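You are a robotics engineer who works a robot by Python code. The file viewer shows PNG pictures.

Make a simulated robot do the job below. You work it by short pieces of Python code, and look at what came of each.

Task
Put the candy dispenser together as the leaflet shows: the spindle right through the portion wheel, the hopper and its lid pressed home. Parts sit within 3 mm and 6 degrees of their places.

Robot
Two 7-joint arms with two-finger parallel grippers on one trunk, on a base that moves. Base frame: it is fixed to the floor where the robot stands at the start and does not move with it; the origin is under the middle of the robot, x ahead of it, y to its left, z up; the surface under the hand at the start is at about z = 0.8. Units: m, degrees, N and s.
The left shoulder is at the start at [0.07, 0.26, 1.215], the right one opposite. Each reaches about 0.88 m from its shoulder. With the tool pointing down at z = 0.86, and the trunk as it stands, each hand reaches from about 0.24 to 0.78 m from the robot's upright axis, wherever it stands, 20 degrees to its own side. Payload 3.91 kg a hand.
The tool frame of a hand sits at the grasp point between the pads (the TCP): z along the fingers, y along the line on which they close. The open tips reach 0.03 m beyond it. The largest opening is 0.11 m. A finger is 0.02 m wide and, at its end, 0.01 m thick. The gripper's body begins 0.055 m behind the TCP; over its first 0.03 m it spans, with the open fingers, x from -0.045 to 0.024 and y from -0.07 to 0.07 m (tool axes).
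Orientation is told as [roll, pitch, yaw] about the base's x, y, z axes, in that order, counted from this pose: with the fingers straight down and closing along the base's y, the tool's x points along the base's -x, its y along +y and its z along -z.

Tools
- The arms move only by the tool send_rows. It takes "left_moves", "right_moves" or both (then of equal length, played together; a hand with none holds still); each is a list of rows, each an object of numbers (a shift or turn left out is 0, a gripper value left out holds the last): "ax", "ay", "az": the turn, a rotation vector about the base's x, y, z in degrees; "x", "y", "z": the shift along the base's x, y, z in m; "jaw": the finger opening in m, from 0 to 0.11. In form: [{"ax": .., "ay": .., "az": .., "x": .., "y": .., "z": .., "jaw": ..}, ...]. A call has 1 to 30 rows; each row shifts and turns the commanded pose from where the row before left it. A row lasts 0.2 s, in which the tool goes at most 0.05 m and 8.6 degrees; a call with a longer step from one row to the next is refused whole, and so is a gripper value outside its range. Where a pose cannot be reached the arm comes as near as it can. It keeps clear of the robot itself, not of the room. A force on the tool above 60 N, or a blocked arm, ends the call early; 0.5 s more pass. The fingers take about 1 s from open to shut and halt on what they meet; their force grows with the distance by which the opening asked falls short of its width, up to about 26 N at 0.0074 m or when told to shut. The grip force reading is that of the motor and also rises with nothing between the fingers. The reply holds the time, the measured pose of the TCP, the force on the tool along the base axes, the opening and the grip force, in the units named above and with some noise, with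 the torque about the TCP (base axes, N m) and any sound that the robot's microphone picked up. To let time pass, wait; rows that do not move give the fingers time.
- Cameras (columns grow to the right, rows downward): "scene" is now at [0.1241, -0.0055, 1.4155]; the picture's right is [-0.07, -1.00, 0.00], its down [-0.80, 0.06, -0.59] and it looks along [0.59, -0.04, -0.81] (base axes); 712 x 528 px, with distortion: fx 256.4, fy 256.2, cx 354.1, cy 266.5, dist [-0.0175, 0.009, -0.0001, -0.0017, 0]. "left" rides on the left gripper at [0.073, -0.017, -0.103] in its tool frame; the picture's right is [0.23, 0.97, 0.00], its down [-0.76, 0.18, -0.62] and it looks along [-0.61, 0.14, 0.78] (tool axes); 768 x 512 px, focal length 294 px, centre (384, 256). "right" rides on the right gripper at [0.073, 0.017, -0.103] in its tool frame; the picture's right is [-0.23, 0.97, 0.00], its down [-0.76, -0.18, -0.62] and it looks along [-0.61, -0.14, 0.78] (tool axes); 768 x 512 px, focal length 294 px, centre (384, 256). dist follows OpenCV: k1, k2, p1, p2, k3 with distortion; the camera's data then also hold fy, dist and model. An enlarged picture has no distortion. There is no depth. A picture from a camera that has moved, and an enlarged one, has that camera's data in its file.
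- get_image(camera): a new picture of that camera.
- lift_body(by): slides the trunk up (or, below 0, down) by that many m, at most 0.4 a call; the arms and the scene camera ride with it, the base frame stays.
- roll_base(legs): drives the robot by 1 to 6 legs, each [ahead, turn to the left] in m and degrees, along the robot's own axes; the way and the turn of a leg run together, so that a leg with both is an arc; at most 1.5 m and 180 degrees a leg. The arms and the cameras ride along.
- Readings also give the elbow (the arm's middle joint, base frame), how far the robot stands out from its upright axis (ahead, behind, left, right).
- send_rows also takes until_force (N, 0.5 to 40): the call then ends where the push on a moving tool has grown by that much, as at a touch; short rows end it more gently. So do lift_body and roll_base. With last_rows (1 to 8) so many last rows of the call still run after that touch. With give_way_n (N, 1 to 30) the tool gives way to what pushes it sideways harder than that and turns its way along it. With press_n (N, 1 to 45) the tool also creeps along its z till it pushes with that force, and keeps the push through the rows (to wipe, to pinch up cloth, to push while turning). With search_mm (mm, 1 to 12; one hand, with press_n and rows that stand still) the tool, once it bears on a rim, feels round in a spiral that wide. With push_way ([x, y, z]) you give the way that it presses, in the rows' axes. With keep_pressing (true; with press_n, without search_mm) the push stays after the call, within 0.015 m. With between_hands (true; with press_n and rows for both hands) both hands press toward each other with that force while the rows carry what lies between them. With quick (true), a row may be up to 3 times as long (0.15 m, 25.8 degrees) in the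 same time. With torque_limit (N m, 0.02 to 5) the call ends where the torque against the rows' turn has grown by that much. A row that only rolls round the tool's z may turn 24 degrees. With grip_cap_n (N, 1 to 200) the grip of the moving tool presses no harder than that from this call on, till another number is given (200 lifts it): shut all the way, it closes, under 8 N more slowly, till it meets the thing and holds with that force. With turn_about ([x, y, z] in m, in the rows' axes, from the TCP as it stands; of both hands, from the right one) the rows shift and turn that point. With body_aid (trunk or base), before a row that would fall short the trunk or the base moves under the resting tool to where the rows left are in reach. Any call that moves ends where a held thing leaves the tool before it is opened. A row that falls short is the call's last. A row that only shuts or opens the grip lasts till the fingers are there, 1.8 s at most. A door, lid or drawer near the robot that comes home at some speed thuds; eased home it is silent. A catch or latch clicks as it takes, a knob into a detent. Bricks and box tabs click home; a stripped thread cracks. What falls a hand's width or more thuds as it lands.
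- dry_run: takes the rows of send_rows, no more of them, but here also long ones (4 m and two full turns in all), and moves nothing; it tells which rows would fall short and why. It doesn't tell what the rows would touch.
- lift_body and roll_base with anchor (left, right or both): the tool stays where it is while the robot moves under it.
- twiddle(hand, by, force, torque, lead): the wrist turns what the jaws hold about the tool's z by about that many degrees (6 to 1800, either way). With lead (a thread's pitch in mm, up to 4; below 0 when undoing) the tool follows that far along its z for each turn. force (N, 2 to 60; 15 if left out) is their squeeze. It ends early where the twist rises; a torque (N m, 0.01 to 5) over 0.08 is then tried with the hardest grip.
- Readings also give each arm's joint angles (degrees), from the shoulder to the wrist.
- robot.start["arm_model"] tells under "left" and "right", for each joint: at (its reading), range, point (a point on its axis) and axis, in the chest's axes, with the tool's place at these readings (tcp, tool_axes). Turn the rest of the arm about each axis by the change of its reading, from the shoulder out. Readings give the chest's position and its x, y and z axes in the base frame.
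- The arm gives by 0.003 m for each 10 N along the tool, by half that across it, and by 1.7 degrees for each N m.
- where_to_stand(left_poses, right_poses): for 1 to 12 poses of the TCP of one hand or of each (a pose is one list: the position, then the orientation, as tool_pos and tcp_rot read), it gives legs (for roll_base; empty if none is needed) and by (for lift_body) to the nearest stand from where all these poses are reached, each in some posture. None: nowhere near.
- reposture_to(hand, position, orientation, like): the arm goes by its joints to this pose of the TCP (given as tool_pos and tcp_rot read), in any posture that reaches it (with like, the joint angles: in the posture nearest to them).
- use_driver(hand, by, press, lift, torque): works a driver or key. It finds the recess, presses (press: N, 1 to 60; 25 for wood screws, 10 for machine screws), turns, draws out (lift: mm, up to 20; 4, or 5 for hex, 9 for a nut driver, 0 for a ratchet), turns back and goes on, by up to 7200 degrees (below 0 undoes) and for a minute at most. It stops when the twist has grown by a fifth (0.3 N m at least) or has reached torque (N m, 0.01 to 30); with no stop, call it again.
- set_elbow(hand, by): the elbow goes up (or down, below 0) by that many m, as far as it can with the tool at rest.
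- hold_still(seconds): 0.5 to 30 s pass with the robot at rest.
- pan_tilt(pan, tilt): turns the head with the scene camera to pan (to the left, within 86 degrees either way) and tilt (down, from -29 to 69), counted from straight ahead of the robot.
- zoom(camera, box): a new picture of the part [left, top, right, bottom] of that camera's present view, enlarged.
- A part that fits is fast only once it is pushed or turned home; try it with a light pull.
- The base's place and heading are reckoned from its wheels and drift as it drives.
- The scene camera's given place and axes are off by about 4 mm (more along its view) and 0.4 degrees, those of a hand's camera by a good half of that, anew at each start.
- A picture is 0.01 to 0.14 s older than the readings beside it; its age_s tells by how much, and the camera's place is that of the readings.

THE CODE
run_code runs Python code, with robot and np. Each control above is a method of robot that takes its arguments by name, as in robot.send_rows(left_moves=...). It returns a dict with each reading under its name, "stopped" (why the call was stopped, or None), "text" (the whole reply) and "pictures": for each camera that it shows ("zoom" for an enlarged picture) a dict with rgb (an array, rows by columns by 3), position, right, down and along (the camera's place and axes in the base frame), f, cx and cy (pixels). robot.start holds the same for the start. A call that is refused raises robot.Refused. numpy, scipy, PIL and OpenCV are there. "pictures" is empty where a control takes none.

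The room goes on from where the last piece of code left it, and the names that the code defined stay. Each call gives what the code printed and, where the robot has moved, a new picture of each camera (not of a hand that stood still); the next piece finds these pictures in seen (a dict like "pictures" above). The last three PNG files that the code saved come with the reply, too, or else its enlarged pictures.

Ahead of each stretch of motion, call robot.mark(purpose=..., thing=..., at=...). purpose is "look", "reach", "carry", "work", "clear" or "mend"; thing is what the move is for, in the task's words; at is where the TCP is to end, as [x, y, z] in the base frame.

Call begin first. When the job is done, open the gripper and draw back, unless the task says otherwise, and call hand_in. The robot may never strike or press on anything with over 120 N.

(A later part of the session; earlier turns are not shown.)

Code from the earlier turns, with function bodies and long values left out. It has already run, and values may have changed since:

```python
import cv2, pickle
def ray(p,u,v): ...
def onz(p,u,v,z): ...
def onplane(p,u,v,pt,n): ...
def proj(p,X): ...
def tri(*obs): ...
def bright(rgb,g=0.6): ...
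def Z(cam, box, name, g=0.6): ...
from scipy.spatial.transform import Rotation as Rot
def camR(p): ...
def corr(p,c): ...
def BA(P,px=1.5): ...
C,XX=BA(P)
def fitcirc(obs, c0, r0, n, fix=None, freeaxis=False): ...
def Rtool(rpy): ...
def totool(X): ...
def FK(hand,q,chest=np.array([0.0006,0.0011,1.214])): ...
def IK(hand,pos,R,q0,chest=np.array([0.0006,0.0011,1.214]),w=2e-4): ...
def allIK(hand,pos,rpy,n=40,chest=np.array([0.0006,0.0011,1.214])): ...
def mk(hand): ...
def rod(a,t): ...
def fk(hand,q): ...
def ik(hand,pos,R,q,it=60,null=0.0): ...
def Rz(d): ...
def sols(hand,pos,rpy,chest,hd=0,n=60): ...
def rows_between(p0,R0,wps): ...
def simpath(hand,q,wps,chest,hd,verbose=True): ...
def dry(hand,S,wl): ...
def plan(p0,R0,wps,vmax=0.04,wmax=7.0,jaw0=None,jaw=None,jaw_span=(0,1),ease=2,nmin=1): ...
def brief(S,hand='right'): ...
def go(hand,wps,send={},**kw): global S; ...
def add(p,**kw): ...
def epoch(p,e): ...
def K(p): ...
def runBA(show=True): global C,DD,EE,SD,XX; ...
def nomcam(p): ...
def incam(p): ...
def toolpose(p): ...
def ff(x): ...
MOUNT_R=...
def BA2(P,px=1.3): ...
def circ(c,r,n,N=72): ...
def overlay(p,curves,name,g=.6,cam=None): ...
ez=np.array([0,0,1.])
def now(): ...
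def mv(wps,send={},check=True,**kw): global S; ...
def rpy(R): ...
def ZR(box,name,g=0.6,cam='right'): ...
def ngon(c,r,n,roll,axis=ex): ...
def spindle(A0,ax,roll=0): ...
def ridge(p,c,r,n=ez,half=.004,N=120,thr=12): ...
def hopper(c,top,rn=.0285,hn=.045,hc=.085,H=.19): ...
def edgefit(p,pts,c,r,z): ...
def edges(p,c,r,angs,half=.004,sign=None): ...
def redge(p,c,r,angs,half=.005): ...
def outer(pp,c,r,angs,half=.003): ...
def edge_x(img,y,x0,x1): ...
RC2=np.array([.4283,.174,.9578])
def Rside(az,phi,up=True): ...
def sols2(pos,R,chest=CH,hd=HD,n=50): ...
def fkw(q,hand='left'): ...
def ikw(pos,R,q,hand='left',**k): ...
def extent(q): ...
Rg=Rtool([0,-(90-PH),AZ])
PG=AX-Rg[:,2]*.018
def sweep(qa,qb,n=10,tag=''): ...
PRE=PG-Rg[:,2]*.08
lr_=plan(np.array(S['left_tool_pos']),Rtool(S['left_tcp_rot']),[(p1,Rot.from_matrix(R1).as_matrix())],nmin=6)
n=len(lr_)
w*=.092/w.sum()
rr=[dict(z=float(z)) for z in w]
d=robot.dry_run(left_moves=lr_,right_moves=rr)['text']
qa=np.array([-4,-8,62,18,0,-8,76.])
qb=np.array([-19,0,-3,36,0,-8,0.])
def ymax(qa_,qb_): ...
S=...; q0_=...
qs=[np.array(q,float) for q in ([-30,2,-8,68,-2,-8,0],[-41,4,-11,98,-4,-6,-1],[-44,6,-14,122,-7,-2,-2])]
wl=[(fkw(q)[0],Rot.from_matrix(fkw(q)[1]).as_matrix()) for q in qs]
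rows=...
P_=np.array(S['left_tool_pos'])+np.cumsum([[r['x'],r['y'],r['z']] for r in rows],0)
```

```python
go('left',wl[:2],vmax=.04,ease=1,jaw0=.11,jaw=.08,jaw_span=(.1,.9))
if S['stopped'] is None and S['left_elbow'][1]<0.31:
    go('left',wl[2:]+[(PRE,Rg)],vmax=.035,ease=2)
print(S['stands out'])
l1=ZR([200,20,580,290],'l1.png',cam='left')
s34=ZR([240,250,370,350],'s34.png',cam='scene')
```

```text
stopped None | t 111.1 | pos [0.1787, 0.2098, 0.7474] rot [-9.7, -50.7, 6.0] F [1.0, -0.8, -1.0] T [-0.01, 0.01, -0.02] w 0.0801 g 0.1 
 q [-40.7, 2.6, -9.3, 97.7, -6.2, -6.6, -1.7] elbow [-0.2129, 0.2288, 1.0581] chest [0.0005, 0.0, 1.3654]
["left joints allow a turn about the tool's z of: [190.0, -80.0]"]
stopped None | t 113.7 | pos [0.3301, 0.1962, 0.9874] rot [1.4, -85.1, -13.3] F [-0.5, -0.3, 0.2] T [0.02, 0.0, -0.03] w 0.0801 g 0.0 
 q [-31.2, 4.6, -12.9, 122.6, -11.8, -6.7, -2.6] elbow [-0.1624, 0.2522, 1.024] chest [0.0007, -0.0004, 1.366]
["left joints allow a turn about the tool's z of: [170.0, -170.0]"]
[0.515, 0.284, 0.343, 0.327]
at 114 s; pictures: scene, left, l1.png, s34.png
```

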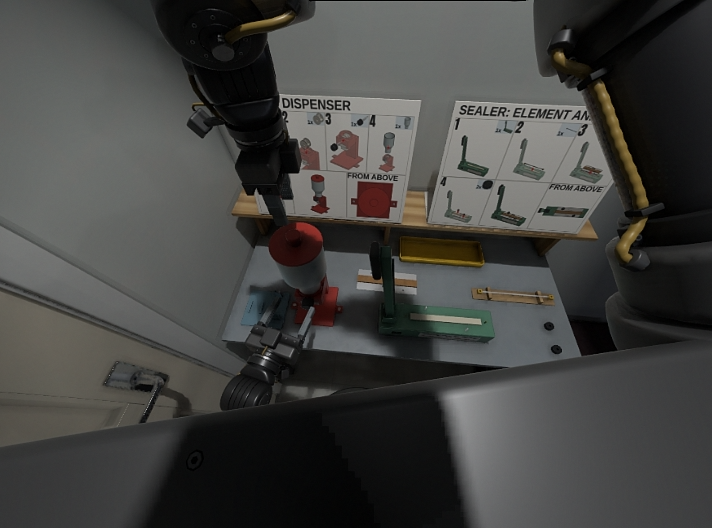

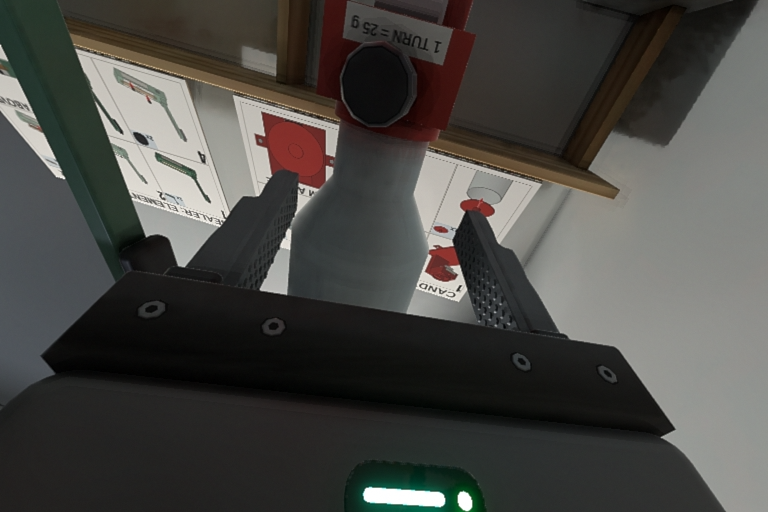

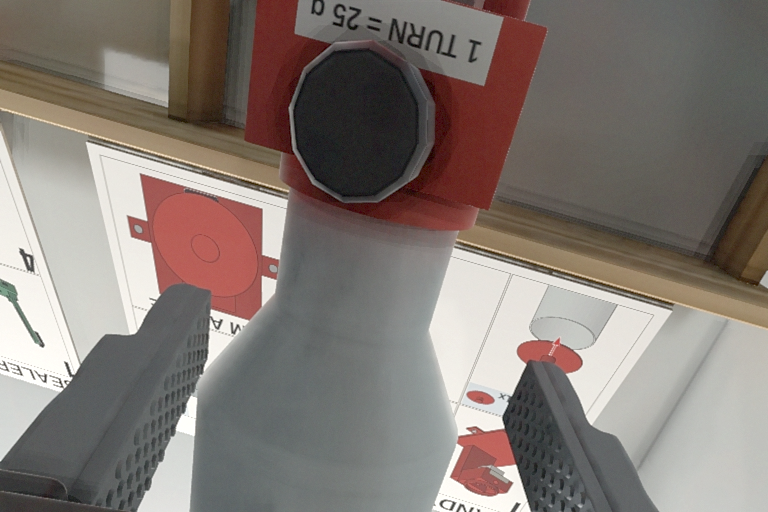

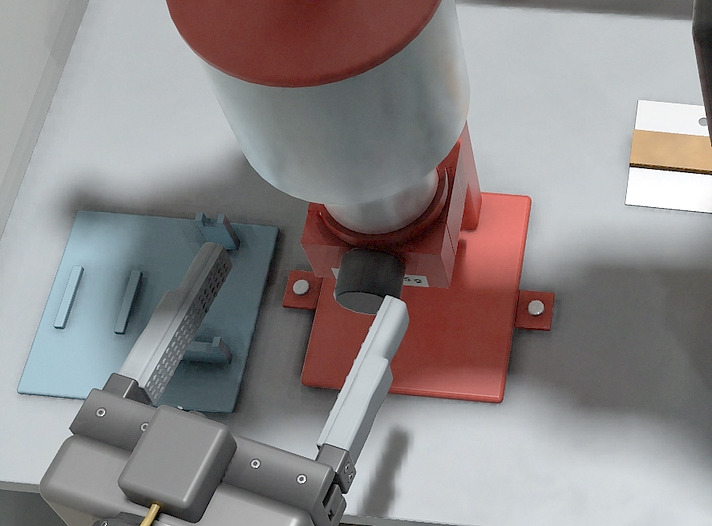

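```python
MLp=np.array([0.073,-0.017,-0.103]); MLR=MOUNT_R.copy(); MLR[1,:]*=-1; MLR[:,0]*=-1
print(MLR.round(2))
def nowL():
    g=robot.get_image(camera='left')['pictures']['left']; R=camR(g)@MLR.T
    return np.array(g['position'])-R@MLp, Rot.from_matrix(R).as_matrix()
pl,Rl_=nowL(); print(pl,S['left_tool_pos'],Rl_[:,2],Rl_[:,1])
c0=np.array([.4281,.1741,0.])
overlay(l1,[(circ(c0+ez*z,r,ez),col) for z,r,col in [(.9578,.0339,'yellow'),(.978,.0293,'lime'),(.998,.0293,'cyan'),(1.036,.054,'cyan')]]+[([XX['topFL'],XX['topFR']],'lime')],'o1.png')
ds=[ray(K(l1),*uv)[1] for uv in [(284,250),(444,283)]]; o=K(l1)['position']
az_=np.mean([np.arctan2(d[1],d[0]) for d in ds]); dist=np.linalg.norm((c0-o)[:2])
cn=o[:2]+dist*np.array([np.cos(az_),np.sin(az_)]); print('neck centre',cn,'in tool',Rl_.T@(np.r_[cn,.978]-pl))
```

```text
[[ 0.23 -0.76 -0.61]
 [ 0.97  0.18  0.14]
 [-0.   -0.62  0.78]]
[0.3292 0.1963 0.9875] [0.3301, 0.1962, 0.9874] [ 0.9751 -0.2052 -0.0845] [0.206  0.9785 0.0009]
neck centre [0.4278 0.1717] in tool [ 0.0008 -0.0038  0.102 ]
at 114 s; pictures: o1.png
```

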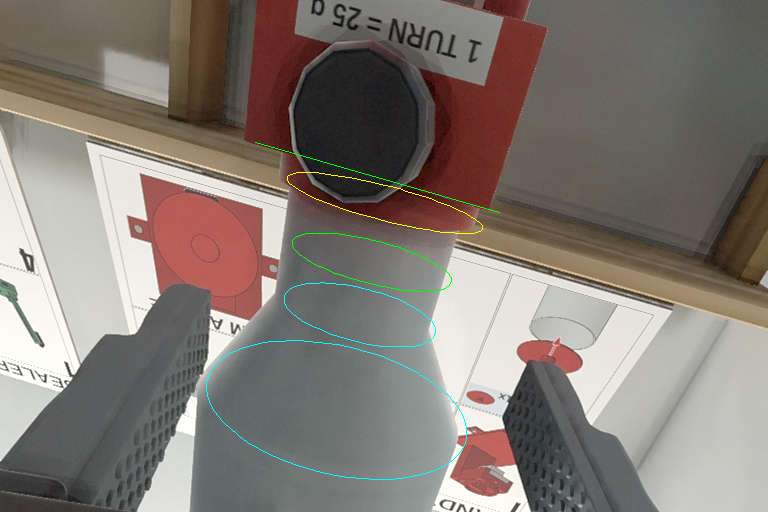

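```python
def intool(p,pos,R):
    q=dict(p); q['position']=R.T@(np.array(p['position'])-pos)
    for k in ('right','down','along'): q[k]=R.T@np.array(p[k])
    return q
qt=intool(K(l1),pl,Rl_)
fa=onplane(qt,209,290,[.01,0,0],[1,0,0]); fb=onplane(qt,530,362,[.01,0,0],[1,0,0]); print(fa,fb,(fa+fb)/2)
yoff=(fa[1]+fb[1])/2
lat=-0.0038-yoff; print('lateral',lat)
tgt=pl+Rl_[:,2]*(0.102-0.018)+Rl_[:,1]*lat; print(tgt,PG)
rows=plan(pl,Rl_,[(tgt,Rl_)],vmax=.006,ease=1)
d=robot.dry_run(left_moves=rows)['text']; print(len(rows),d)
if 'every row' in d and abs(lat)<.006:
    S=robot.send_rows(left_moves=rows,until_force=4); brief(S,'left')
    pl,Rl_=nowL(); print(pl)
    l2_=ZR([200,40,580,310],'l2.png',cam='left')
    s35=ZR([270,265,350,330],'s35.png',cam='scene')
```

```text
[ 0.01   -0.0438  0.03  ] [0.01   0.0377 0.028 ] [ 0.01   -0.0031  0.029 ]
lateral -0.0007370739794797369
[0.4109 0.1783 0.9804] [0.4106 0.1778 0.9796]
16 every row is in reach
stopped None | t 117.7 | pos [0.4137, 0.1784, 0.9791] rot [1.3, -85.1, -13.1] F [0.5, -0.6, -0.2] T [-0.01, -0.03, 0.03] w 0.0801 g 0.1 
 q [-19.0, -1.2, -14.2, 113.1, -11.9, -10.9, -4.7] elbow [-0.0816, 0.2287, 0.9974] chest [0.0005, 0.0009, 1.3657]
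["left joints allow a turn about the tool's z of: [180.0, -80.0]"]
[0.4127 0.1794 0.9795]
at 118 s; pictures: scene, left, l2.png, s35.png
```

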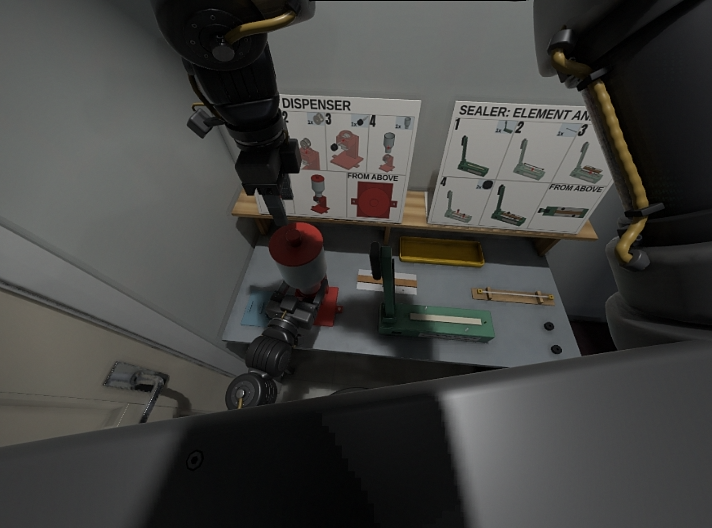

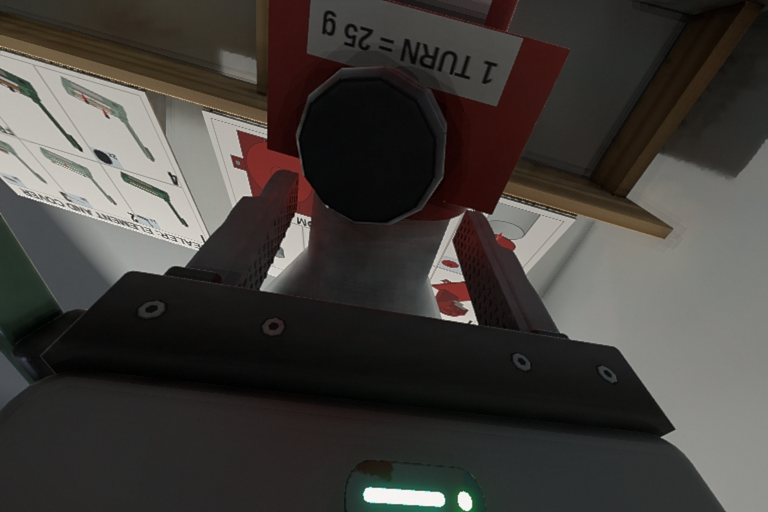

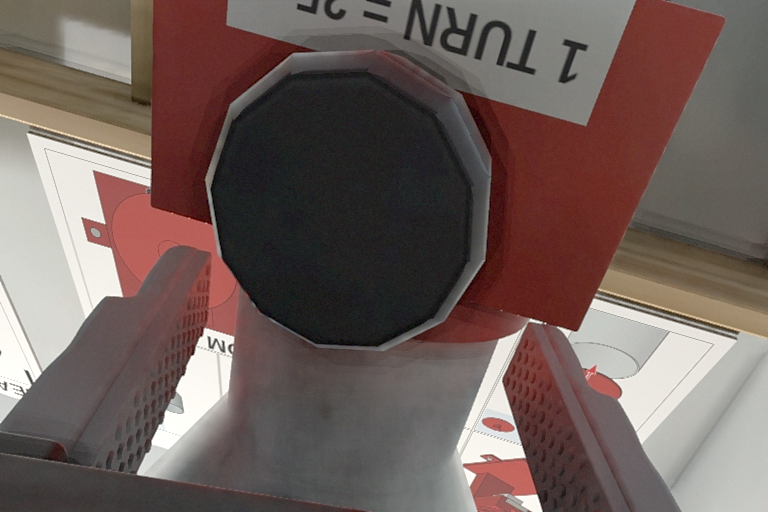

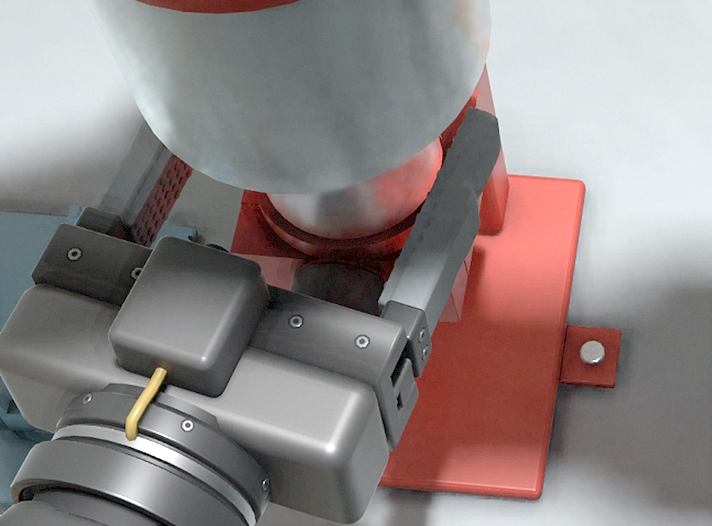

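```python
qt=intool(K(l2_),pl,Rl_)
fa=onplane(qt,210,251,[.01,0,0],[1,0,0]); fb=onplane(qt,529,321,[.01,0,0],[1,0,0]); yoff=(fa[1]+fb[1])/2; print(fa,fb)
ds=[ray(K(l2_),*uv)[1] for uv in [(234,350),(474,400)]]; o=K(l2_)['position']
a_=[np.arctan2(d[1],d[0]) for d in ds]; az_=np.mean(a_); dist=.0293/np.sin(abs(a_[0]-a_[1])/2)
cn=o[:2]+dist*np.array([np.cos(az_),np.sin(az_)]); nt=Rl_.T@(np.r_[cn,.978]-pl); lat=nt[1]-yoff; print(dist,np.linalg.norm((c0-o)[:2]),cn,nt,'lateral',lat)
robot.mark(purpose='mend',thing='hopper',at=[float(pl[0]),float(pl[1]),float(pl[2]-.003)])
if abs(lat)<.004:
    sh=Rl_[:,1]*lat
    S=robot.send_rows(left_moves=[dict(x=float(sh[0]),y=float(sh[1]),jaw=.07),dict(jaw=.064),dict(jaw=.059),dict(jaw=.054),dict(jaw=0.0),dict(),dict()]); brief(S,'left')
    s36=ZR([250,205,360,325],'s36.png',cam='scene')
```

```text
[ 0.01   -0.0438  0.0307] [0.01   0.0378 0.0297]
0.12034047974545087 0.12070631196771592 [0.4275 0.1718] [ 0.0002 -0.0043  0.0161] lateral -0.0013668744717722668
stopped None | t 119.5 | pos [0.4126, 0.1783, 0.9795] rot [0.3, -85.0, -12.3] F [0.0, 0.3, 0.4] T [-0.02, 0.0, 0.02] w 0.0575 g 26.2 
 q [-19.1, -1.3, -14.3, 113.4, -11.8, -11.3, -4.7] elbow [-0.0844, 0.2305, 1.0002] chest [0.0006, 0.001, 1.3657]
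["left joints allow a turn about the tool's z of: [180.0, -80.0]"]
at 120 s; pictures: scene, left, s36.png
```

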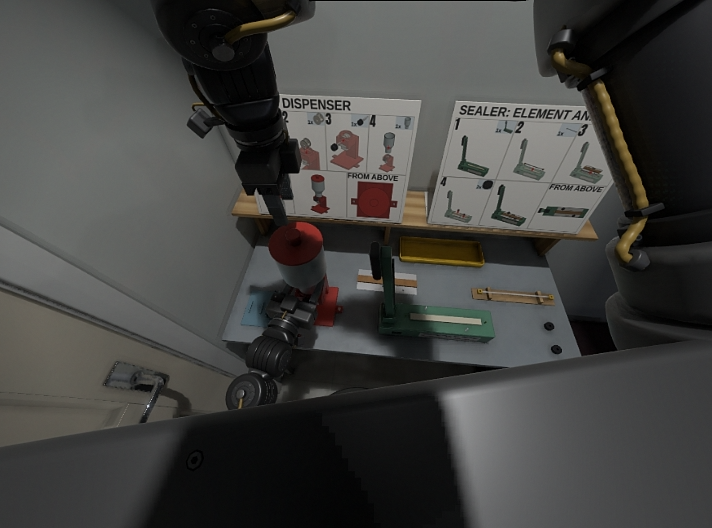

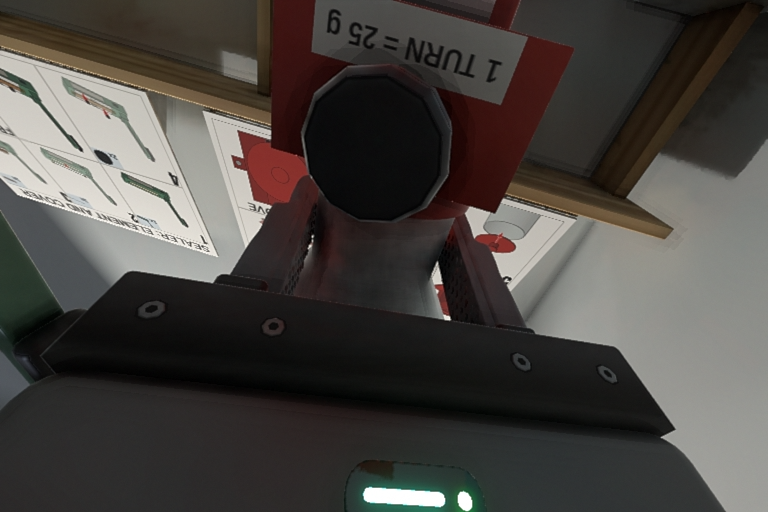

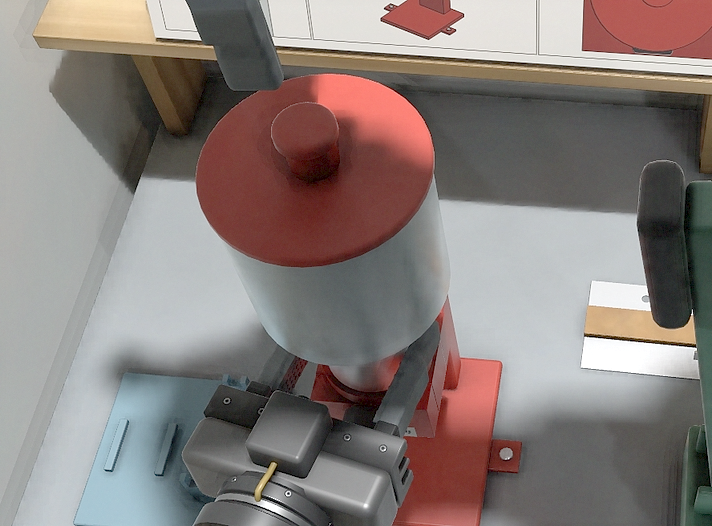

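```python
down=0
for i in range(4):
    S=robot.send_rows(left_moves=[dict(z=-.001)]*2+[dict(),dict()]); down+=.002; brief(S,'left')
    if 'heard' in S['text'] or S['stopped'] or S['left_contact_force'][2]>20: break
print(down)
s37=ZR([250,205,360,325],'s37.png',cam='scene')
```

```text
stopped None | t 120.5 | pos [0.4138, 0.1775, 0.9807] rot [0.4, -85.1, -12.2] F [1.5, 0.3, 3.9] T [0.26, -0.08, 0.37] w 0.0575 g 25.8 
 q [-19.2, -1.3, -14.3, 113.2, -11.8, -10.9, -4.8] elbow [-0.0844, 0.2305, 1.0002] chest [0.001, 0.0008, 1.3658]
["left joints allow a turn about the tool's z of: [180.0, -80.0]", 'heard: snap']
0.002
at 121 s; pictures: scene, s37.png
```

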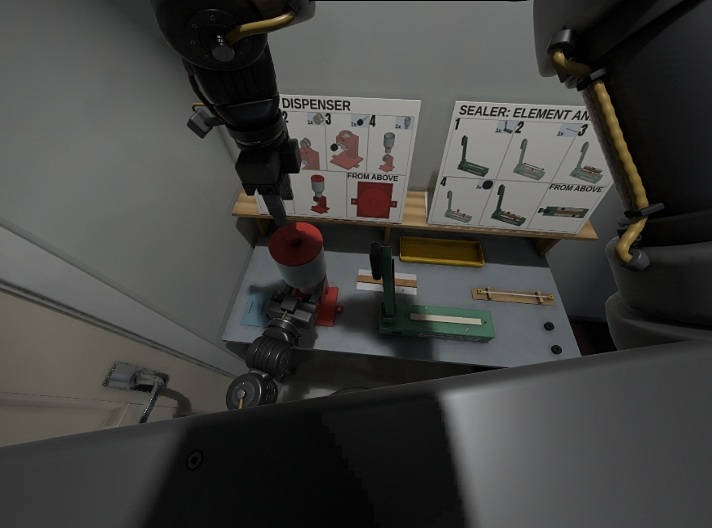

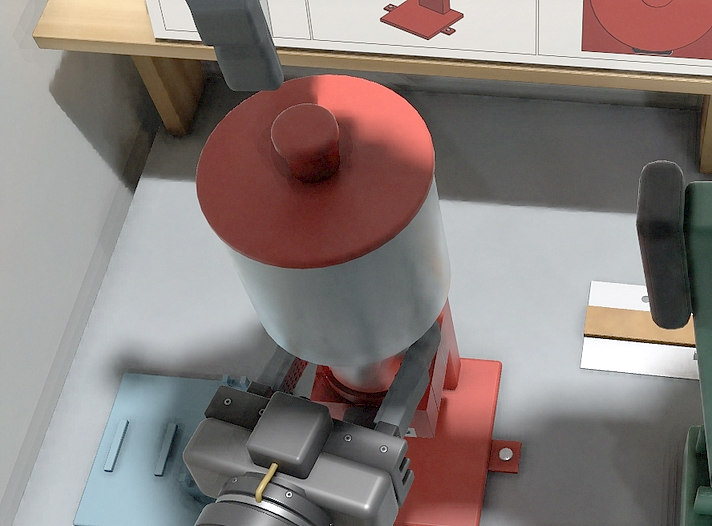

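```python
S=robot.send_rows(left_moves=[dict(z=.0015),dict(z=.0015),dict(z=.001),dict(z=.0005),dict(),dict(),dict()]); brief(S,'left')
s38=ZR([250,205,360,325],'s38.png',cam='scene')
a=s37['rgb'].astype(np.float32).mean(2); b=s38['rgb'].astype(np.float32).mean(2)
print('lid',cv2.phaseCorrelate(a[90:290,180:450],b[90:290,180:450]),'sealer',cv2.phaseCorrelate(a[140:400,560:712],b[140:400,560:712]))
```

```text
stopped None | t 122.0 | pos [0.4138, 0.1775, 0.9809] rot [0.4, -84.7, -12.3] F [0.6, -0.2, -7.1] T [-0.21, 0.23, -0.58] w 0.0575 g 25.9 
 q [-19.2, -1.4, -14.4, 113.5, -11.7, -11.4, -4.9] elbow [-0.0844, 0.2305, 1.0002] chest [0.0008, 0.0003, 1.3648]
["left joints allow a turn about the tool's z of: [180.0, -80.0]"]
lid ((0.16638128664831697, 0.00026111173826848244), 0.9439583689371744) sealer ((0.30502601459788536, 0.008949592601481982), 0.9597050359514024)
at 122 s; pictures: scene, s38.png
```

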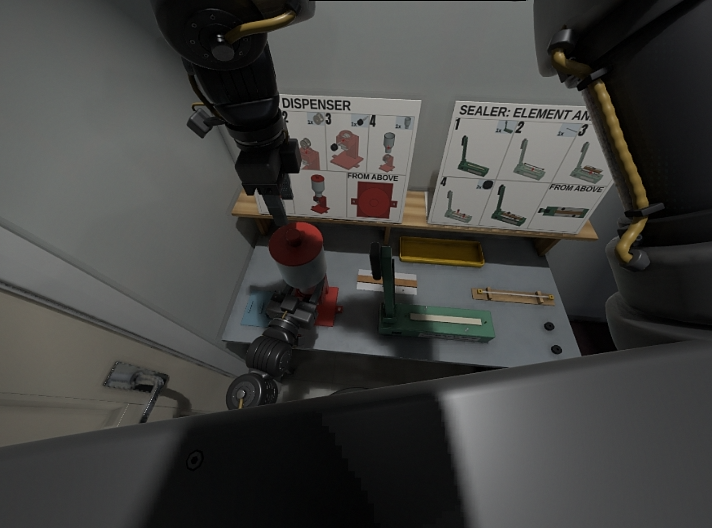

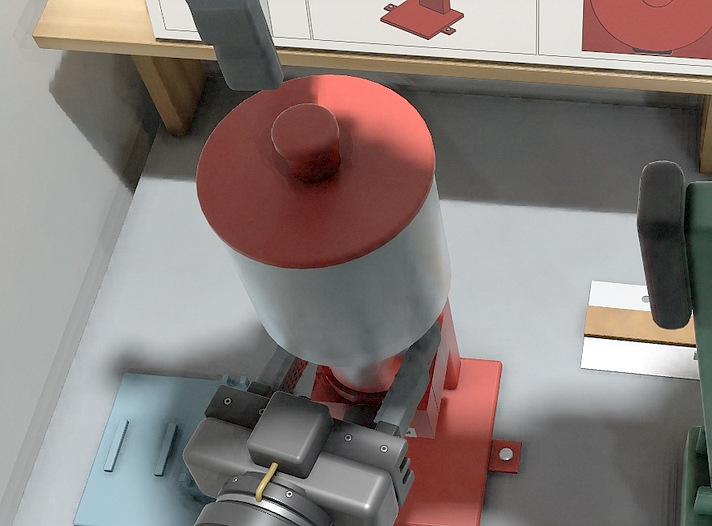

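```python
pl,Rl_=nowL(); back=pl-Rl_[:,2]*.14; back[2]=pl[2]+.005
robot.mark(purpose='clear',thing='hopper',at=[float(a) for a in back])
S=robot.send_rows(left_moves=[dict(z=-.0015),dict(z=-.0012),dict(jaw=.085)]); brief(S,'left')
pl,Rl_=nowL(); p,R=now()
lrows=plan(pl,Rl_,[(back,Rl_)],vmax=.025,ease=2)
rrows=plan(p,R,[(p+[-.03,-.05,.06],R)],vmax=.025,ease=2,nmin=len(lrows))
d=robot.dry_run(left_moves=lrows,right_moves=rrows)['text']; print(len(lrows),len(rrows),d)
if 'every row is in reach' in d:
    S=robot.send_rows(left_moves=lrows,right_moves=rrows); brief(S,'left'); brief(S)
s39=ZR([235,205,365,335],'s39.png',cam='scene')
l3_=ZR([220,0,560,300],'l3.png',cam='left')
```

```text
stopped None | t 123.1 | pos [0.4123, 0.1775, 0.9784] rot [1.9, -85.2, -13.8] F [-0.5, -0.5, -0.6] T [-0.03, -0.03, -0.01] w 0.0853 g 0.0 
 q [-19.2, -1.3, -14.4, 113.1, -11.7, -10.5, -5.0] elbow [-0.0844, 0.2305, 1.0002] chest [-0.0001, 0.0, 1.3663]
["left joints allow a turn about the tool's z of: [180.0, -80.0]"]
8 8 every row is in reach
stopped None | t 125.1 | pos [0.275, 0.2053, 0.9852] rot [2.2, -85.1, -14.2] F [-0.2, -0.4, -0.9] T [0.04, 0.01, 0.01] w 0.0853 g 0.0 
 q [-39.9, 7.4, -11.2, 125.5, -11.8, -0.3, -2.8] elbow [-0.2153, 0.2582, 1.0582] chest [-0.0003, 0.0, 1.3663]
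["left joints allow a turn about the tool's z of: [170.0, -170.0]", "right joints allow a turn about the tool's z of: [240.0, -120.0]"]
stopped None | t 125.1 | pos [0.3973, 0.1273, 1.3259] rot [0.3, -0.4, -85.1] F [-0.1, -0.8, -0.7] T [0.02, 0.02, 0.02] w 0.05 g 0.1 
 q [132.2, -2.8, -99.7, 98.8, -71.0, 39.6, -66.9] elbow [0.3905, -0.1218, 1.6173] chest [-0.0003, 0.0, 1.3663]
["left joints allow a turn about the tool's z of: [170.0, -170.0]", "right joints allow a turn about the tool's z of: [240.0, -120.0]"]
at 125 s; pictures: scene, right, left, s39.png, l3.png
```

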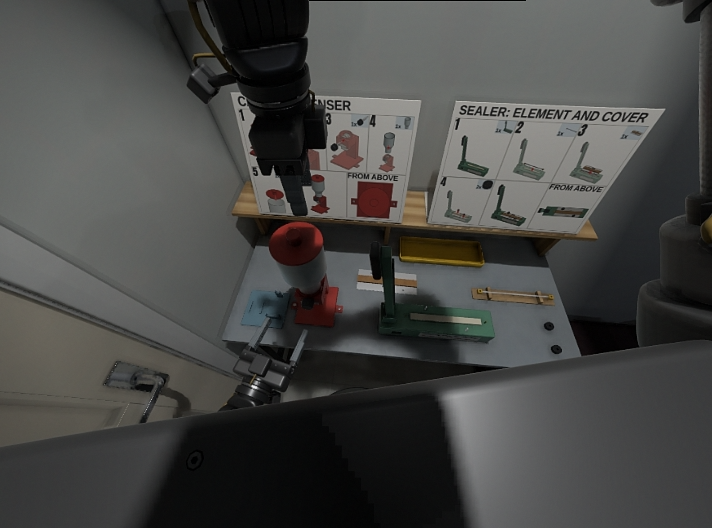

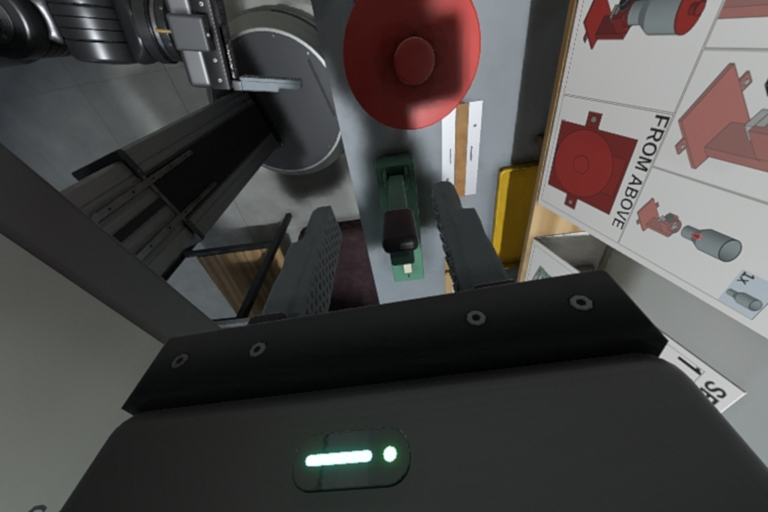

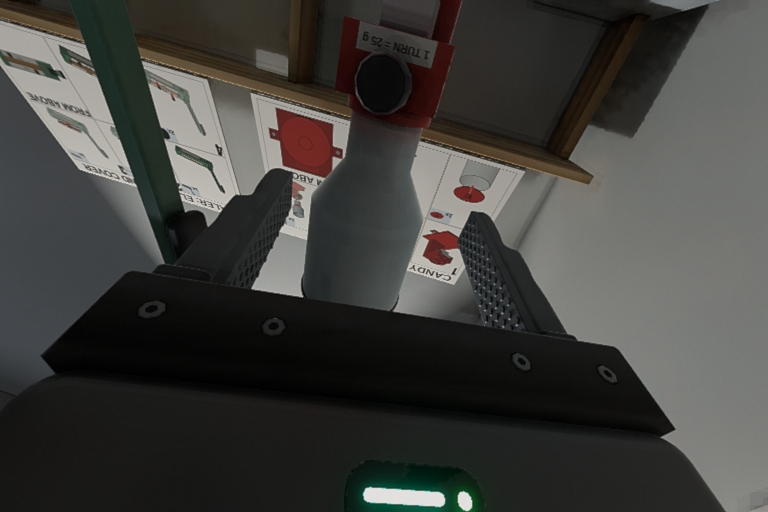

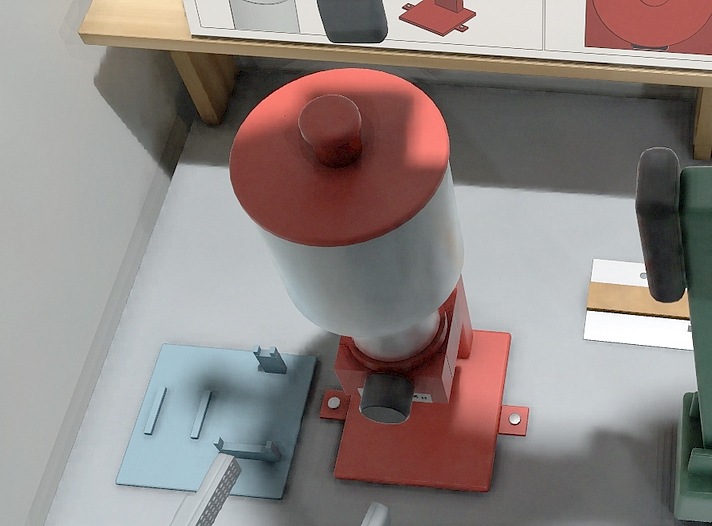

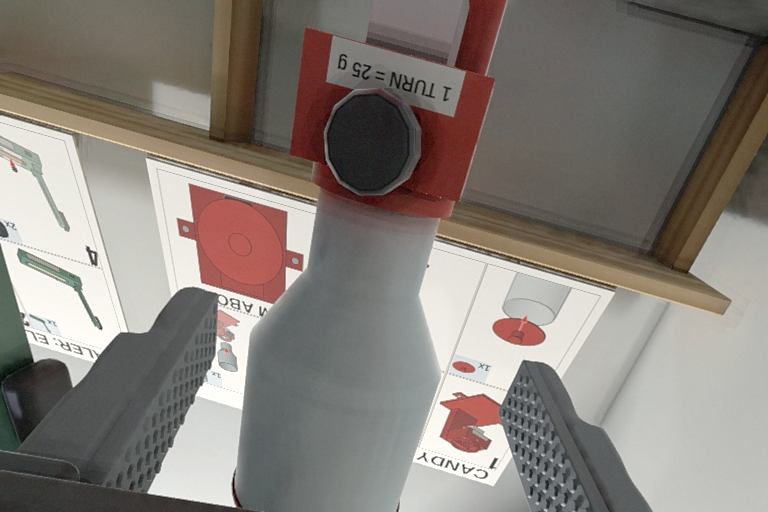

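```python
sK=ZR([285,280,335,318],'sK.png',cam='scene')
rK=ZR([300,0,530,150],'rK.png')
c=np.array([.4281,.1741,1.1405])
oS=(K(s39),redge(s39,c,.0555,np.arange(0,360,4),half=.004)); oR=(K(rK),redge(rK,c,.0555,np.arange(0,360,4),half=.004))
print('lid',fitcirc([oS,oR],c,.0555,ez),len(oS[1]),len(oR[1]),'ring centre',RC2)
hx=(XX['holeB']-XX['holeF']); hx/=np.linalg.norm(hx); K0=XX['holeF']-hx*.024
overlay(sK,[(ngon(K0+hx*d,r,12,0,hx),col) for d,r,col in [(0,.0145,'lime'),(.022,.0168,'cyan')]]+[([XX['topFL'],XX['topFR']],'yellow'),([XX['screwL']],'yellow')],'o1.png')
overlay(s39,hopper(RC2,1.138,rn=.0293,hn=.05,hc=.088)[1:4]+[(circ(RC2*[1,1,0]+ez*1.141,.0555,ez),'cyan')],'o2.png')
```

```text
lid (array([0.4299, 0.1748, 1.139 , 0.0568]), np.float64(0.812605921689601)) 90 62 ring centre [0.4283 0.174  0.9578]
at 125 s; pictures: rK.png, o1.png, o2.png
```

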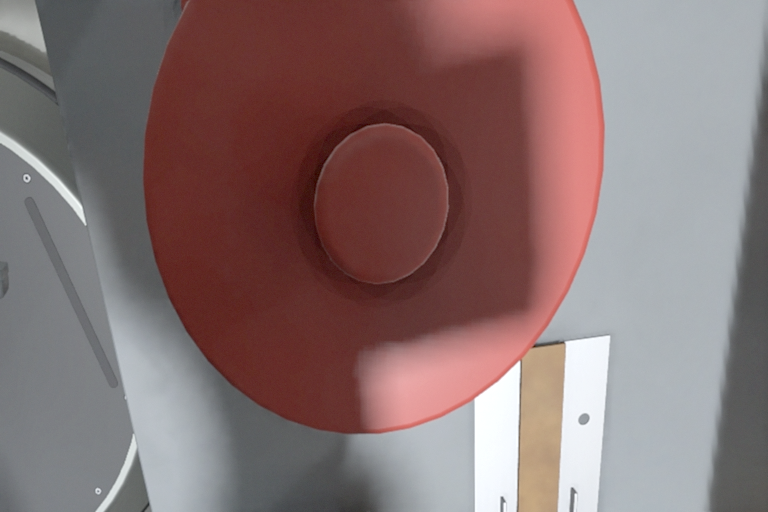

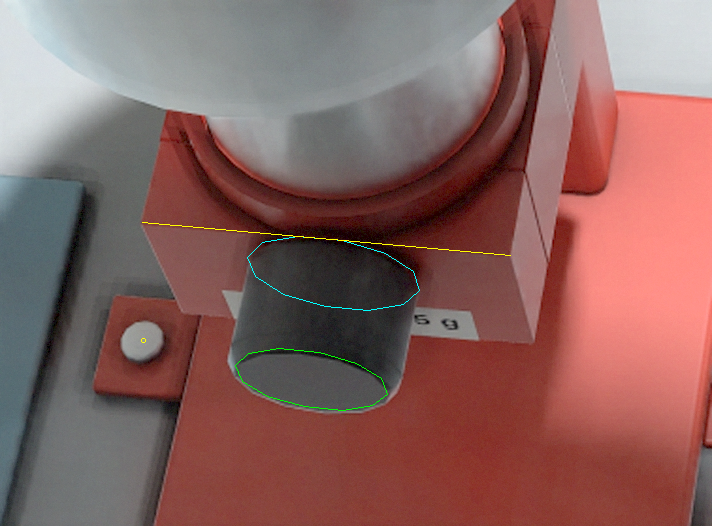

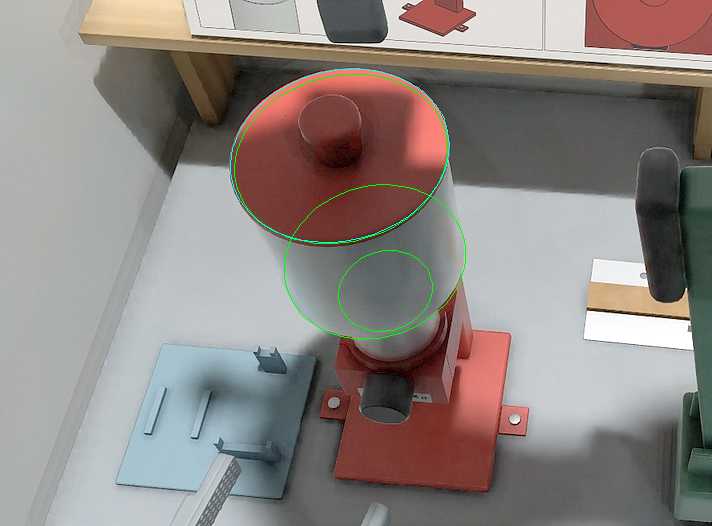

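Request:
hand_in()

```text
Handed in.
```

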